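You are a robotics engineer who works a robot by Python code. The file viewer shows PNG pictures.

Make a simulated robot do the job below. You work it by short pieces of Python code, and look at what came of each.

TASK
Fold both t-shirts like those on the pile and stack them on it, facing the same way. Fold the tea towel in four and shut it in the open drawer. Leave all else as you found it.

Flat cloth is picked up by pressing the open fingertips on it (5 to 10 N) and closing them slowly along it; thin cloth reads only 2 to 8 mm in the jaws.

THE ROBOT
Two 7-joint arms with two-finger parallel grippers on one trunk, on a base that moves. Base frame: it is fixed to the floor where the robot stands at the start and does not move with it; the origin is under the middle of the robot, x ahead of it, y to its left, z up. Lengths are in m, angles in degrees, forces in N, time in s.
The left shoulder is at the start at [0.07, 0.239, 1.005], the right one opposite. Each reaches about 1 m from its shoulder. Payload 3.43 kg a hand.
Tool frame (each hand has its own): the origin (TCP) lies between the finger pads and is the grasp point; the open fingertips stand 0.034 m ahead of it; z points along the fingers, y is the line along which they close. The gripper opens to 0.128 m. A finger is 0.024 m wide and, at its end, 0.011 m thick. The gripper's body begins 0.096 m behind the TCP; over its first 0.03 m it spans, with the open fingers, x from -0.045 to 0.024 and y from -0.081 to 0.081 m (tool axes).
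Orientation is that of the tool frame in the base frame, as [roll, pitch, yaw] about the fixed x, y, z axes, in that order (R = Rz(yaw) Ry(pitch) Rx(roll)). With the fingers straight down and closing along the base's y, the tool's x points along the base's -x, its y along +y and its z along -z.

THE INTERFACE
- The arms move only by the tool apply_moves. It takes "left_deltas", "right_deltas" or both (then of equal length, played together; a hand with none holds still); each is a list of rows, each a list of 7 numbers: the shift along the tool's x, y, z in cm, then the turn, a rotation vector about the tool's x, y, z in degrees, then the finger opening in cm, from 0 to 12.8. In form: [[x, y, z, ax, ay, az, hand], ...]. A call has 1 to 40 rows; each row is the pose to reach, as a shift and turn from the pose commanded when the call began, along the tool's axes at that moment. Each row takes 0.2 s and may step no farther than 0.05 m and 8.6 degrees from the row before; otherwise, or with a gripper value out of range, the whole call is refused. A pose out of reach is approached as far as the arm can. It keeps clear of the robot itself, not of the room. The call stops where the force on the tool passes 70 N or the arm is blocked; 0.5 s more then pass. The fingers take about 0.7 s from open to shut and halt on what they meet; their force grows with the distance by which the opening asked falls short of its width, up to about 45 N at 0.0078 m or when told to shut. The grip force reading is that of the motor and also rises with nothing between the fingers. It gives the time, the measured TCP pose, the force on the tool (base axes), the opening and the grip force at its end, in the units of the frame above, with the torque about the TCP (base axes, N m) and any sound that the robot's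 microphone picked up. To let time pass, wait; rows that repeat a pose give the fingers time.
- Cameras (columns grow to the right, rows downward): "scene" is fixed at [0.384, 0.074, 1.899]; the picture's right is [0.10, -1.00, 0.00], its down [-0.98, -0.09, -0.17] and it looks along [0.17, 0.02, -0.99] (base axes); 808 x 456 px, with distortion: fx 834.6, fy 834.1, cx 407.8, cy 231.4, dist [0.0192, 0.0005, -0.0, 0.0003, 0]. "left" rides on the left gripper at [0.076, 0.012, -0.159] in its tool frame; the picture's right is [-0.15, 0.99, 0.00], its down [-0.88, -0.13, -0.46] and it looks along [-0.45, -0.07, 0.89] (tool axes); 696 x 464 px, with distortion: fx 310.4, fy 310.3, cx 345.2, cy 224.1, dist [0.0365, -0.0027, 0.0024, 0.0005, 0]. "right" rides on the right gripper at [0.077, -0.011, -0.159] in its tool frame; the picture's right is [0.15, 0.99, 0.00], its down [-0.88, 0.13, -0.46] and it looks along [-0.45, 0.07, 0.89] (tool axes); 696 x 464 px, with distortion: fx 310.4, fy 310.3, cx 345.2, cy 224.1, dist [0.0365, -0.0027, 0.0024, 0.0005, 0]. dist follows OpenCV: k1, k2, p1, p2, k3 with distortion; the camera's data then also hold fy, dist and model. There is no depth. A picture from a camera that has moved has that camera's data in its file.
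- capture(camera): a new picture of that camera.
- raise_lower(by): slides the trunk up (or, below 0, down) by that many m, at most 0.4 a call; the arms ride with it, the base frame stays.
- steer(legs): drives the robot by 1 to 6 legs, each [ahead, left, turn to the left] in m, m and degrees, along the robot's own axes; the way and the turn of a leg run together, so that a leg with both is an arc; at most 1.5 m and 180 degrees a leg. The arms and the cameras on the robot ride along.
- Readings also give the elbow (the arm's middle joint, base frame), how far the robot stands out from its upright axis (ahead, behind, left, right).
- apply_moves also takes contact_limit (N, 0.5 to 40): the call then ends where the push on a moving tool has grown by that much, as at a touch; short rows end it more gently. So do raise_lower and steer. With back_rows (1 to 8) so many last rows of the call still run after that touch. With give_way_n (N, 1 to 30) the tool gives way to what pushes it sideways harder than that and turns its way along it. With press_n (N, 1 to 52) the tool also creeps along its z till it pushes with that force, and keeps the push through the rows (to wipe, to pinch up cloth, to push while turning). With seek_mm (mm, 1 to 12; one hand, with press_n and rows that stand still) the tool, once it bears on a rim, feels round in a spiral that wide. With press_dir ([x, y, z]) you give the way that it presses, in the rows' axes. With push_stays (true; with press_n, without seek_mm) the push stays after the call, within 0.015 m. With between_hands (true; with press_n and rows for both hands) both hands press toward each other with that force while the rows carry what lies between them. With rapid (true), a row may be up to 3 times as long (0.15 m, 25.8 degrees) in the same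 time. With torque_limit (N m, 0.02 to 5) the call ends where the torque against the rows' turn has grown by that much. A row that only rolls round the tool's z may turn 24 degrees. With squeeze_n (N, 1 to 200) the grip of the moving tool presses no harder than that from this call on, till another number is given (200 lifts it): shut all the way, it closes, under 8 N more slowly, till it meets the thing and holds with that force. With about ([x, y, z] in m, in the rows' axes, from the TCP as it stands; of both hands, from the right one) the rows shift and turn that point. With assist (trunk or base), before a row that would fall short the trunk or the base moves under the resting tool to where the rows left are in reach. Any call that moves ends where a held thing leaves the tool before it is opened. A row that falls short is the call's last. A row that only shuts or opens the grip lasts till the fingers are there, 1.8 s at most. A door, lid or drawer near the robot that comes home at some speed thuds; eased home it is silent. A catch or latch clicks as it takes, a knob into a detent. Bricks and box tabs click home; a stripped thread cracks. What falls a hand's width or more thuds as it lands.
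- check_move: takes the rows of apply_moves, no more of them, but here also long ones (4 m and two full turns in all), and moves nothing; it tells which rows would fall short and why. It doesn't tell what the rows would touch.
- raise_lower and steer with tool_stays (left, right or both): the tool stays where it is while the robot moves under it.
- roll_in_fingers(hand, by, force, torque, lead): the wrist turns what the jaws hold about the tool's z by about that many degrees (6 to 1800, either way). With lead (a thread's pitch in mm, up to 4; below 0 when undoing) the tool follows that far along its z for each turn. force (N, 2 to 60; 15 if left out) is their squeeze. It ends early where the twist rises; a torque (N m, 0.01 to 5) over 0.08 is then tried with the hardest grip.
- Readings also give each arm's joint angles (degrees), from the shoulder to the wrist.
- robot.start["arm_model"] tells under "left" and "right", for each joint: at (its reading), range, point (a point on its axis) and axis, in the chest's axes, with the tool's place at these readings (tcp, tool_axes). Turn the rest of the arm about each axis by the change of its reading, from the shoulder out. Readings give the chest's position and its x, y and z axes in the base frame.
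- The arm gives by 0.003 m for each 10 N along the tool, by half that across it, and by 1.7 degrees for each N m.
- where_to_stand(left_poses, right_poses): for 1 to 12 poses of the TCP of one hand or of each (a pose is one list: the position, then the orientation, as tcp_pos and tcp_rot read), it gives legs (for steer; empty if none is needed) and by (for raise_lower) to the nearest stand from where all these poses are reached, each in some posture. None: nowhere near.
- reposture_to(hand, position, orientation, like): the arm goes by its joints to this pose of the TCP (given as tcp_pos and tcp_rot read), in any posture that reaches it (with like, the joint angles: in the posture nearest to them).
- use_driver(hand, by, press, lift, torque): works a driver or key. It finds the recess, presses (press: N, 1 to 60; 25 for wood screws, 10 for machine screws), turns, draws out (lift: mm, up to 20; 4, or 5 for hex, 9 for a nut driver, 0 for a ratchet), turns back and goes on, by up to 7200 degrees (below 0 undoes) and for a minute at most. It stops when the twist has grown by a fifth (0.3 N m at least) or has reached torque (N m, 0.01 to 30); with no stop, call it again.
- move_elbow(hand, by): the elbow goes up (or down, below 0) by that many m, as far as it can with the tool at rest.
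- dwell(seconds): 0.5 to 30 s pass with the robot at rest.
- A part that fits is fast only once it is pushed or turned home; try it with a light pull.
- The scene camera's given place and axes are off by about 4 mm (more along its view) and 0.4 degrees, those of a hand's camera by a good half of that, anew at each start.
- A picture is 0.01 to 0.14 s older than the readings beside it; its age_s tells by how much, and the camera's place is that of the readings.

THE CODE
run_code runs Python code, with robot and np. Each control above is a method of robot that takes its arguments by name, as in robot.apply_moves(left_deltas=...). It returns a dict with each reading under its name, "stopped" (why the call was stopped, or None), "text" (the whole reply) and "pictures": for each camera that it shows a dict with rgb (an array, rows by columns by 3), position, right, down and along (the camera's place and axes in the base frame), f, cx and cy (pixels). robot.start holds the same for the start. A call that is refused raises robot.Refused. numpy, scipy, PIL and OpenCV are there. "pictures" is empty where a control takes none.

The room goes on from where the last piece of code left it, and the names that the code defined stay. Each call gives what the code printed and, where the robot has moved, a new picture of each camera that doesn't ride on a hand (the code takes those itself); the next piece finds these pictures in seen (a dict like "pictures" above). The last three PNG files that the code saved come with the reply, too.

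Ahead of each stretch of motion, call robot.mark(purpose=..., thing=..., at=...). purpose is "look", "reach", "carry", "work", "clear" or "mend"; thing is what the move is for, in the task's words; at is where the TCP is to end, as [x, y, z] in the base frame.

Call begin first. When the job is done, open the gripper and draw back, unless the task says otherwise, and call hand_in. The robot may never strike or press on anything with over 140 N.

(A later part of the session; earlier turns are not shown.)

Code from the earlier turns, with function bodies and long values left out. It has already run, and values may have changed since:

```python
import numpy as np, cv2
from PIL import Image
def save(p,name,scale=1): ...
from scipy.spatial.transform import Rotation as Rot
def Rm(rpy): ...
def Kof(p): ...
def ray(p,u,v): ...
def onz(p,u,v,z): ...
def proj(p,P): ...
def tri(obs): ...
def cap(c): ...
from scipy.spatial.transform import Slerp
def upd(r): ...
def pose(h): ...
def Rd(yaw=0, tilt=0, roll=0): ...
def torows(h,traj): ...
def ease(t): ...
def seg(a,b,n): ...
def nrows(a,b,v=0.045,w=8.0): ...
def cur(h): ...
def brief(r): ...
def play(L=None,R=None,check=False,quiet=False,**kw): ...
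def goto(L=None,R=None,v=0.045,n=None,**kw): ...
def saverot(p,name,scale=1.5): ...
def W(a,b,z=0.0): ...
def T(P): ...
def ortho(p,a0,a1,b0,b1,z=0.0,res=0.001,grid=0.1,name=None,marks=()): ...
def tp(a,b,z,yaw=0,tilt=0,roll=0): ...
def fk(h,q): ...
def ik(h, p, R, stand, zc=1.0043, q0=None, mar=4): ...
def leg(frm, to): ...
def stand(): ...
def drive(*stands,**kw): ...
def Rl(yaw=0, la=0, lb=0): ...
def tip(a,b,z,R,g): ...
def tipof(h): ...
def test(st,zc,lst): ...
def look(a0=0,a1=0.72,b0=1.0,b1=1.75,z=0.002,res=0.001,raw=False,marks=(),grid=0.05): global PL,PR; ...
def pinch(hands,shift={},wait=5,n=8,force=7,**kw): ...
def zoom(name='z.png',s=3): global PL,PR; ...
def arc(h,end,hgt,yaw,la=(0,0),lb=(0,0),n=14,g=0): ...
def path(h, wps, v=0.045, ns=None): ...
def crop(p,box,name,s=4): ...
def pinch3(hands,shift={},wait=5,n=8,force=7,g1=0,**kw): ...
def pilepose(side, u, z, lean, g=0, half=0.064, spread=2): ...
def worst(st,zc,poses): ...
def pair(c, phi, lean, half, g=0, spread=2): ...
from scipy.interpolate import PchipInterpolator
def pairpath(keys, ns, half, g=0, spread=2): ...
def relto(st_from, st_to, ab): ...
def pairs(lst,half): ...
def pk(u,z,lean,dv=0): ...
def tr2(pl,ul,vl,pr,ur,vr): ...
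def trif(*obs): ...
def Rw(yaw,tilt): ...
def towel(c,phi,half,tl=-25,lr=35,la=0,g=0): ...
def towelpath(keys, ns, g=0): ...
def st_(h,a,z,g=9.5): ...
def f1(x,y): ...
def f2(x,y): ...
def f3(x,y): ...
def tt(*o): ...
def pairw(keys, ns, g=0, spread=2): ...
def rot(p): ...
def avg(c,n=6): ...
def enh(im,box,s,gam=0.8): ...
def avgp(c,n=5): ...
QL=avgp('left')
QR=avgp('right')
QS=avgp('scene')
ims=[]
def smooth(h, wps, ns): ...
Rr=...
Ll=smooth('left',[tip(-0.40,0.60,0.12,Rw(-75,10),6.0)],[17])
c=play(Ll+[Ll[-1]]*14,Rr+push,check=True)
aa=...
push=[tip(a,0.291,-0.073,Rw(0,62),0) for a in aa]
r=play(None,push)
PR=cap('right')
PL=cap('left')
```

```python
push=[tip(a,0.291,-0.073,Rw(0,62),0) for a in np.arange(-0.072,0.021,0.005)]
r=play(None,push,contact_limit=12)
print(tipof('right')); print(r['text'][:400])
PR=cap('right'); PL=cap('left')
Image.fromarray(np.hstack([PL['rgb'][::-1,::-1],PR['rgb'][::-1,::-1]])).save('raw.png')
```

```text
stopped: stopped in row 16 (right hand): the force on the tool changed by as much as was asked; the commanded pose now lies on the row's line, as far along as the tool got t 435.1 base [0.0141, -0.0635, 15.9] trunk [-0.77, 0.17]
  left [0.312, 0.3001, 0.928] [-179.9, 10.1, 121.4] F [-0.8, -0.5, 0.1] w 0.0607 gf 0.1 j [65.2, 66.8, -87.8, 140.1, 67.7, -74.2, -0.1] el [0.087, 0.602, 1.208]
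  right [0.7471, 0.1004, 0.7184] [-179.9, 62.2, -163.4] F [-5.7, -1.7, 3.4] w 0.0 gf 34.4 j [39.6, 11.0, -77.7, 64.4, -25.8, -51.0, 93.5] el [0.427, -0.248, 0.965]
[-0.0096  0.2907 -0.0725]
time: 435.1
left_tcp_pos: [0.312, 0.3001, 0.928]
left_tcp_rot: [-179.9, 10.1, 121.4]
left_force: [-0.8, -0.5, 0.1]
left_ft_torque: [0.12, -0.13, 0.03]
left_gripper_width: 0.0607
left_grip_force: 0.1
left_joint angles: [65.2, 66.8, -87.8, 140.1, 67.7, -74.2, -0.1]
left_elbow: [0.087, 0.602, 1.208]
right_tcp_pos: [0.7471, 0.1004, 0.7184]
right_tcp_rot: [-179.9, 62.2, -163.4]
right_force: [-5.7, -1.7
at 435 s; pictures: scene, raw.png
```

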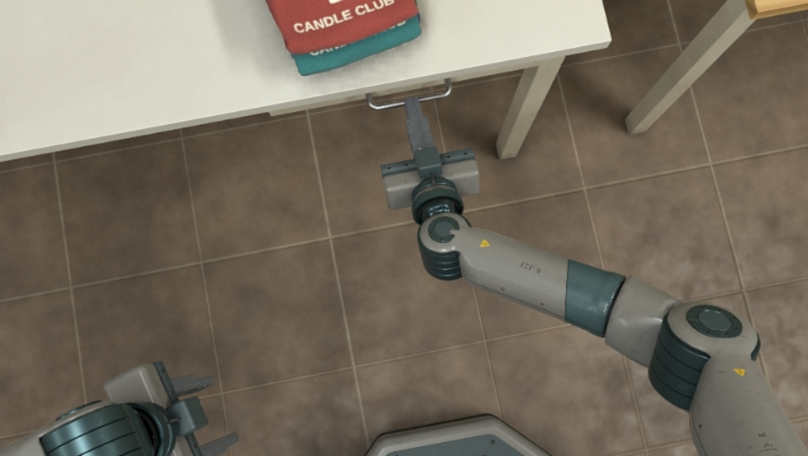

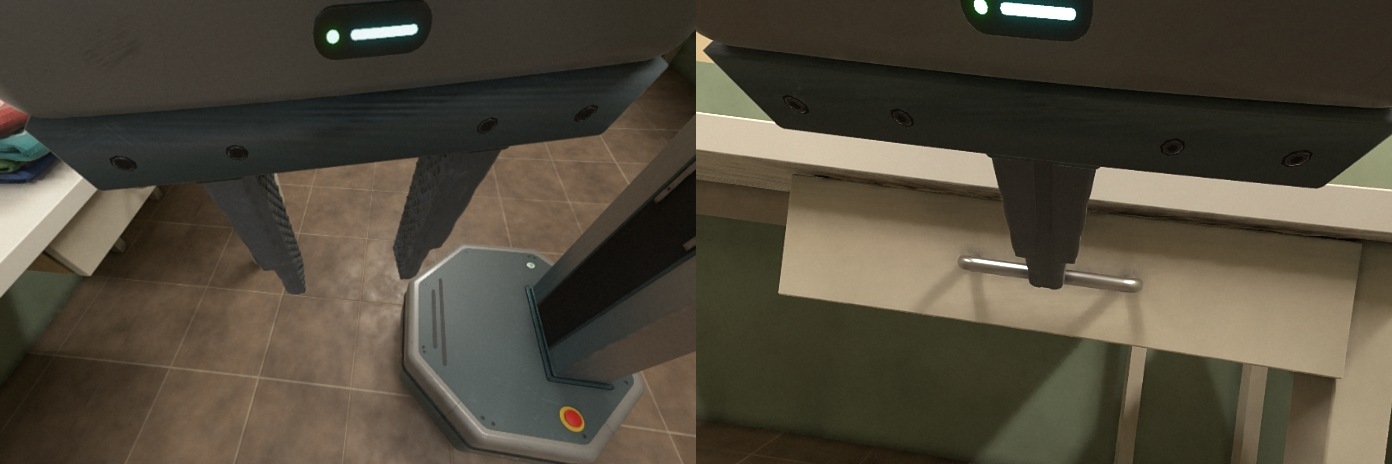

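```python
print(r['text'][-700:])
QL=avgp('left'); QR=avgp('right'); QS=avgp('scene')
a=enh(QL['rgb'][::-1,::-1].astype(float),(0,160,200,320),4,0.7)
b=enh(QR['rgb'][::-1,::-1].astype(float),(560,200,696,420),4,0.7)
c=enh(QR['rgb'][::-1,::-1].astype(float),(0,120,160,320),4,0.7)
Hh=max(a.shape[0],b.shape[0],c.shape[0])
pad=lambda x: np.pad(x,((0,Hh-x.shape[0]),(0,4),(0,0)))
Image.fromarray(np.hstack([pad(a),pad(c),pad(b)])).save('z1.png')
Image.fromarray(QS['rgb'][30:170,250:620]).resize((1480,560),Image.LANCZOS).save('z3.png')
```

```text
5.7, -1.7, 3.4]
right_ft_torque: [-0.09, -0.05, -0.12]
right_gripper_width: 0.0
right_grip_force: 34.4
right_joint angles: [39.6, 11.0, -77.7, 64.4, -25.8, -51.0, 93.5]
right_elbow: [0.427, -0.248, 0.965]
right joints allow a turn about the tool's z of: [120.0, -310.0]
trunk travel left (down, up): [-0.77, 0.17]
robot x, y, heading: [0.0141, -0.0635, 15.9]
stands out: [0.78, 0.3, 0.69, 0.37]
chest position: [0.0179, -0.0608, 1.2895]
chest axes: [[0.9623, 0.272, -0.0029], [-0.272, 0.9623, -0.0012], [0.0025, 0.0019, 1.0]]
heard: thud
stopped in row 16 (right hand): the force on the tool changed by as much as was asked; the commanded pose now lies on the row's line, as far along as the tool got
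at 435 s; pictures: z1.png, z3.png
```

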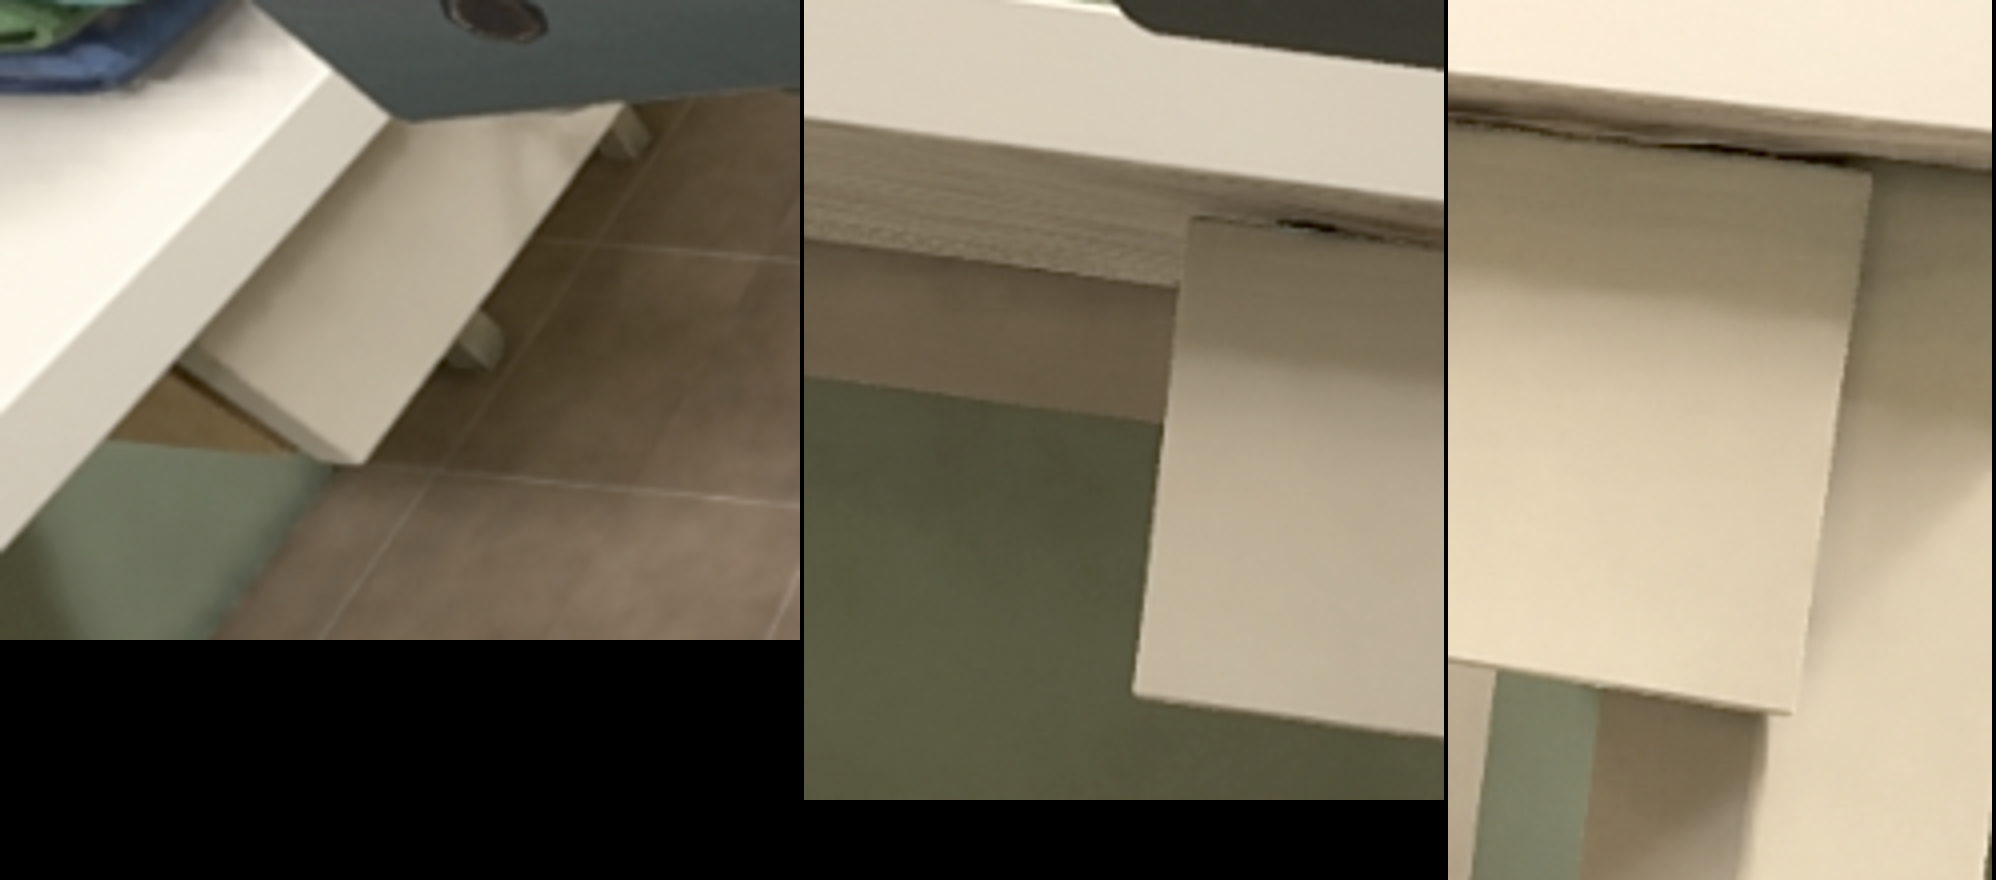

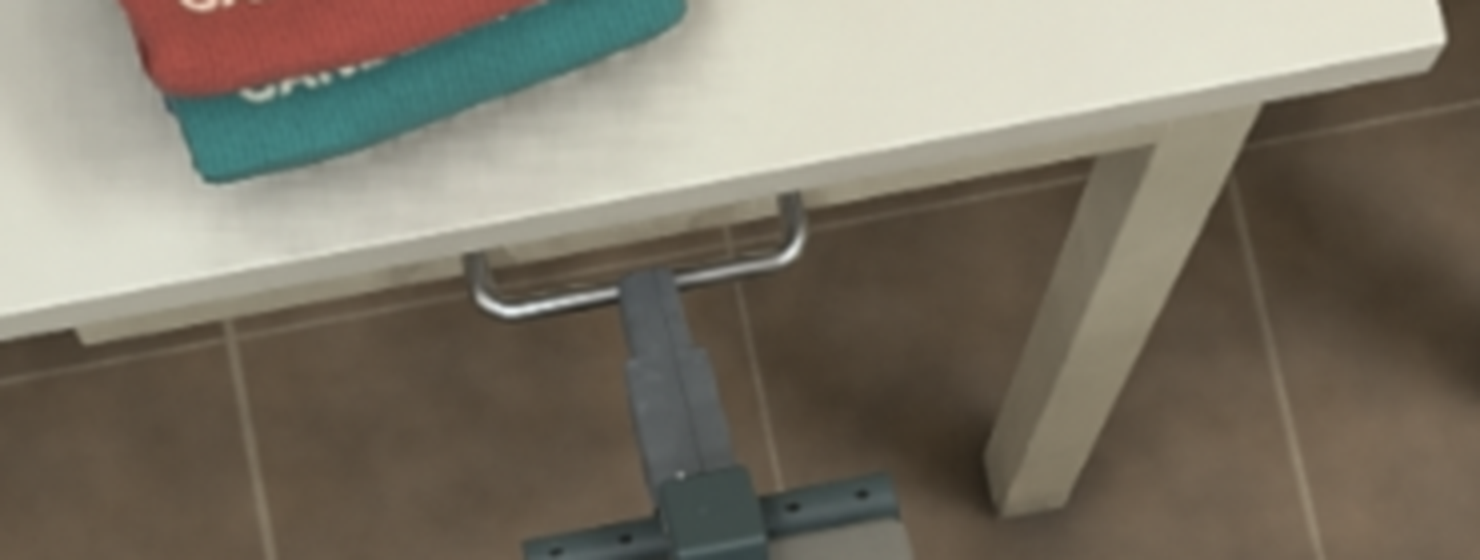

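```python
Rr=smooth('right',[tip(-0.08,0.29,-0.068,Rw(0,62),1.0),tip(-0.21,0.28,0.0,Rw(0,58),6.0),tip(-0.29,0.28,0.14,Rw(0,48),10.0)],[3,4,6])
c=play(None,Rr,check=True)
if 'every row' in c['text']:
    robot.mark(purpose='clear',thing='draw back from the shut drawer',at=list(Rr[-1][0]))
    r=play(None,Rr)
    print([l for l in r['text'].split('\n') if 'heard' in l])
    QL=avgp('left'); QR=avgp('right'); QS=avgp('scene')
    Image.fromarray(QR['rgb'][::-1,::-1]).resize((1392,928),Image.LANCZOS).save('raw.png')
    Image.fromarray(ortho(QS,-0.1,0.15,0.0,0.6,z=-0.075,res=0.0005,grid=0.05)).save('z3.png')
```

```text
every row is in reach
stopped: None t 438.3 base [0.0136, -0.0637, 15.9] trunk [-0.77, 0.17]
  left [0.311, 0.3002, 0.928] [-179.9, 10.1, 121.5] F [-0.2, -0.6, -0.1] w 0.0607 gf 0.1 j [65.1, 66.9, -87.9, 140.1, 67.6, -74.2, -0.1] el [0.086, 0.602, 1.208]
  right [0.4864, 0.0114, 0.9371] [-179.9, 48.1, -163.4] F [-1.0, 0.0, 0.0] w 0.1 gf 0.1 j [33.4, 21.4, -73.2, 137.7, -8.7, -112.3, 70.3] el [0.406, -0.333, 0.953]
[]
at 438 s; pictures: scene, raw.png, z3.png
```

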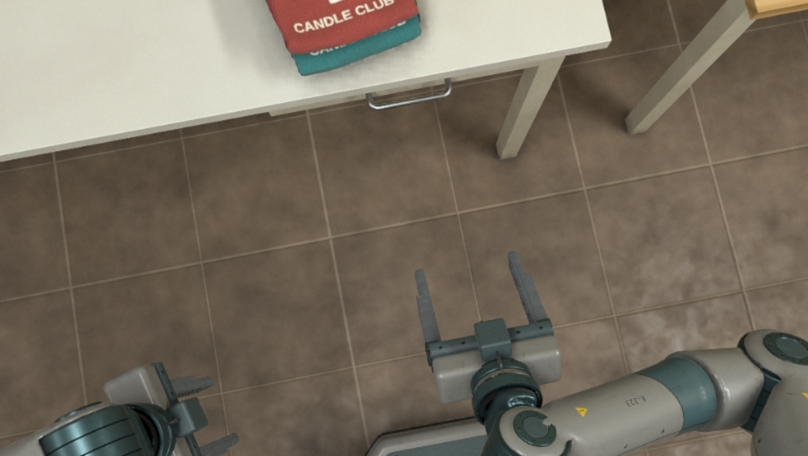

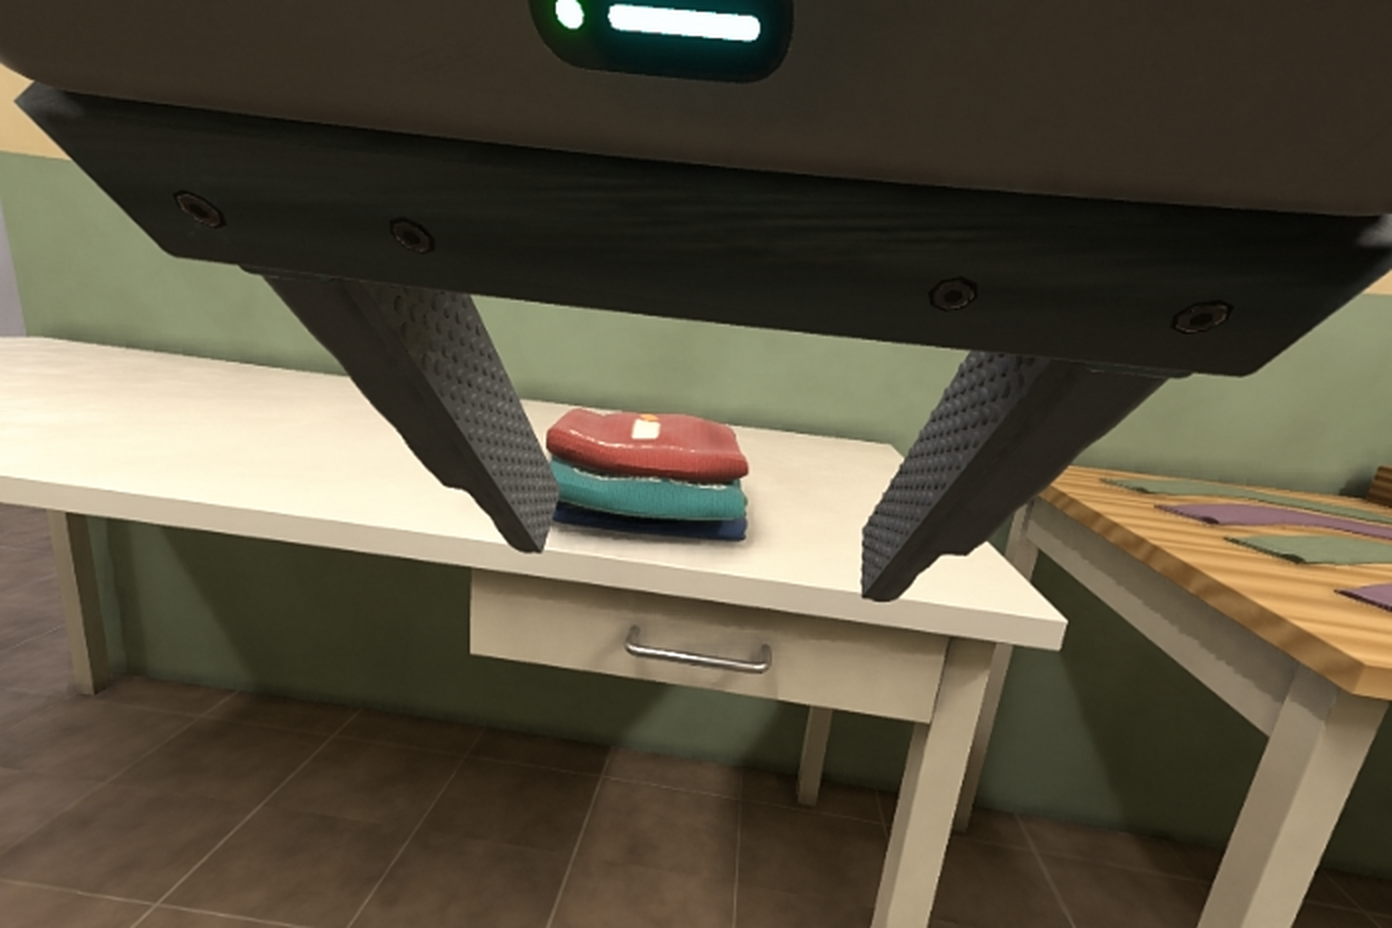

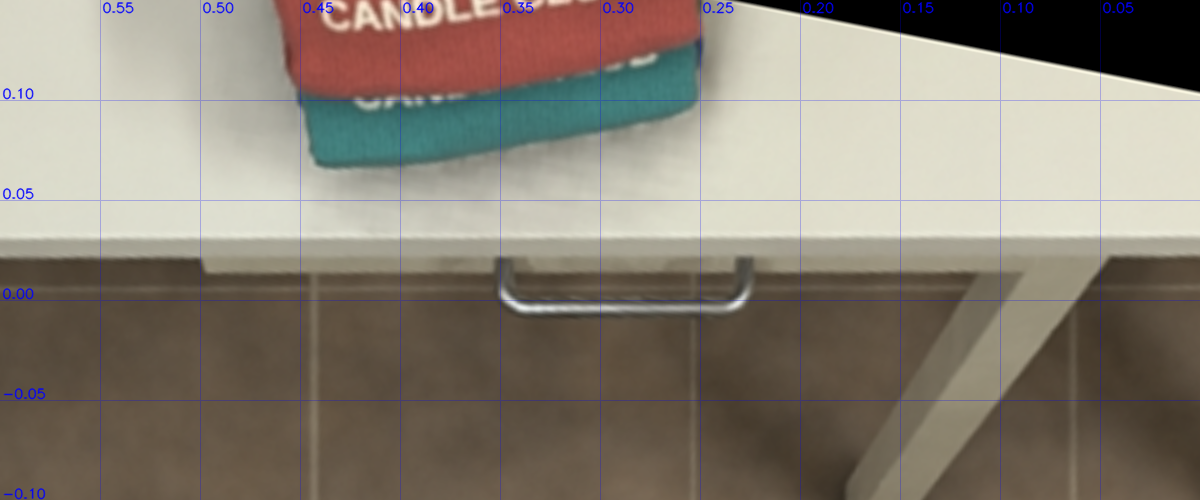

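Request:
hand_in()

```text
Handed in.
```

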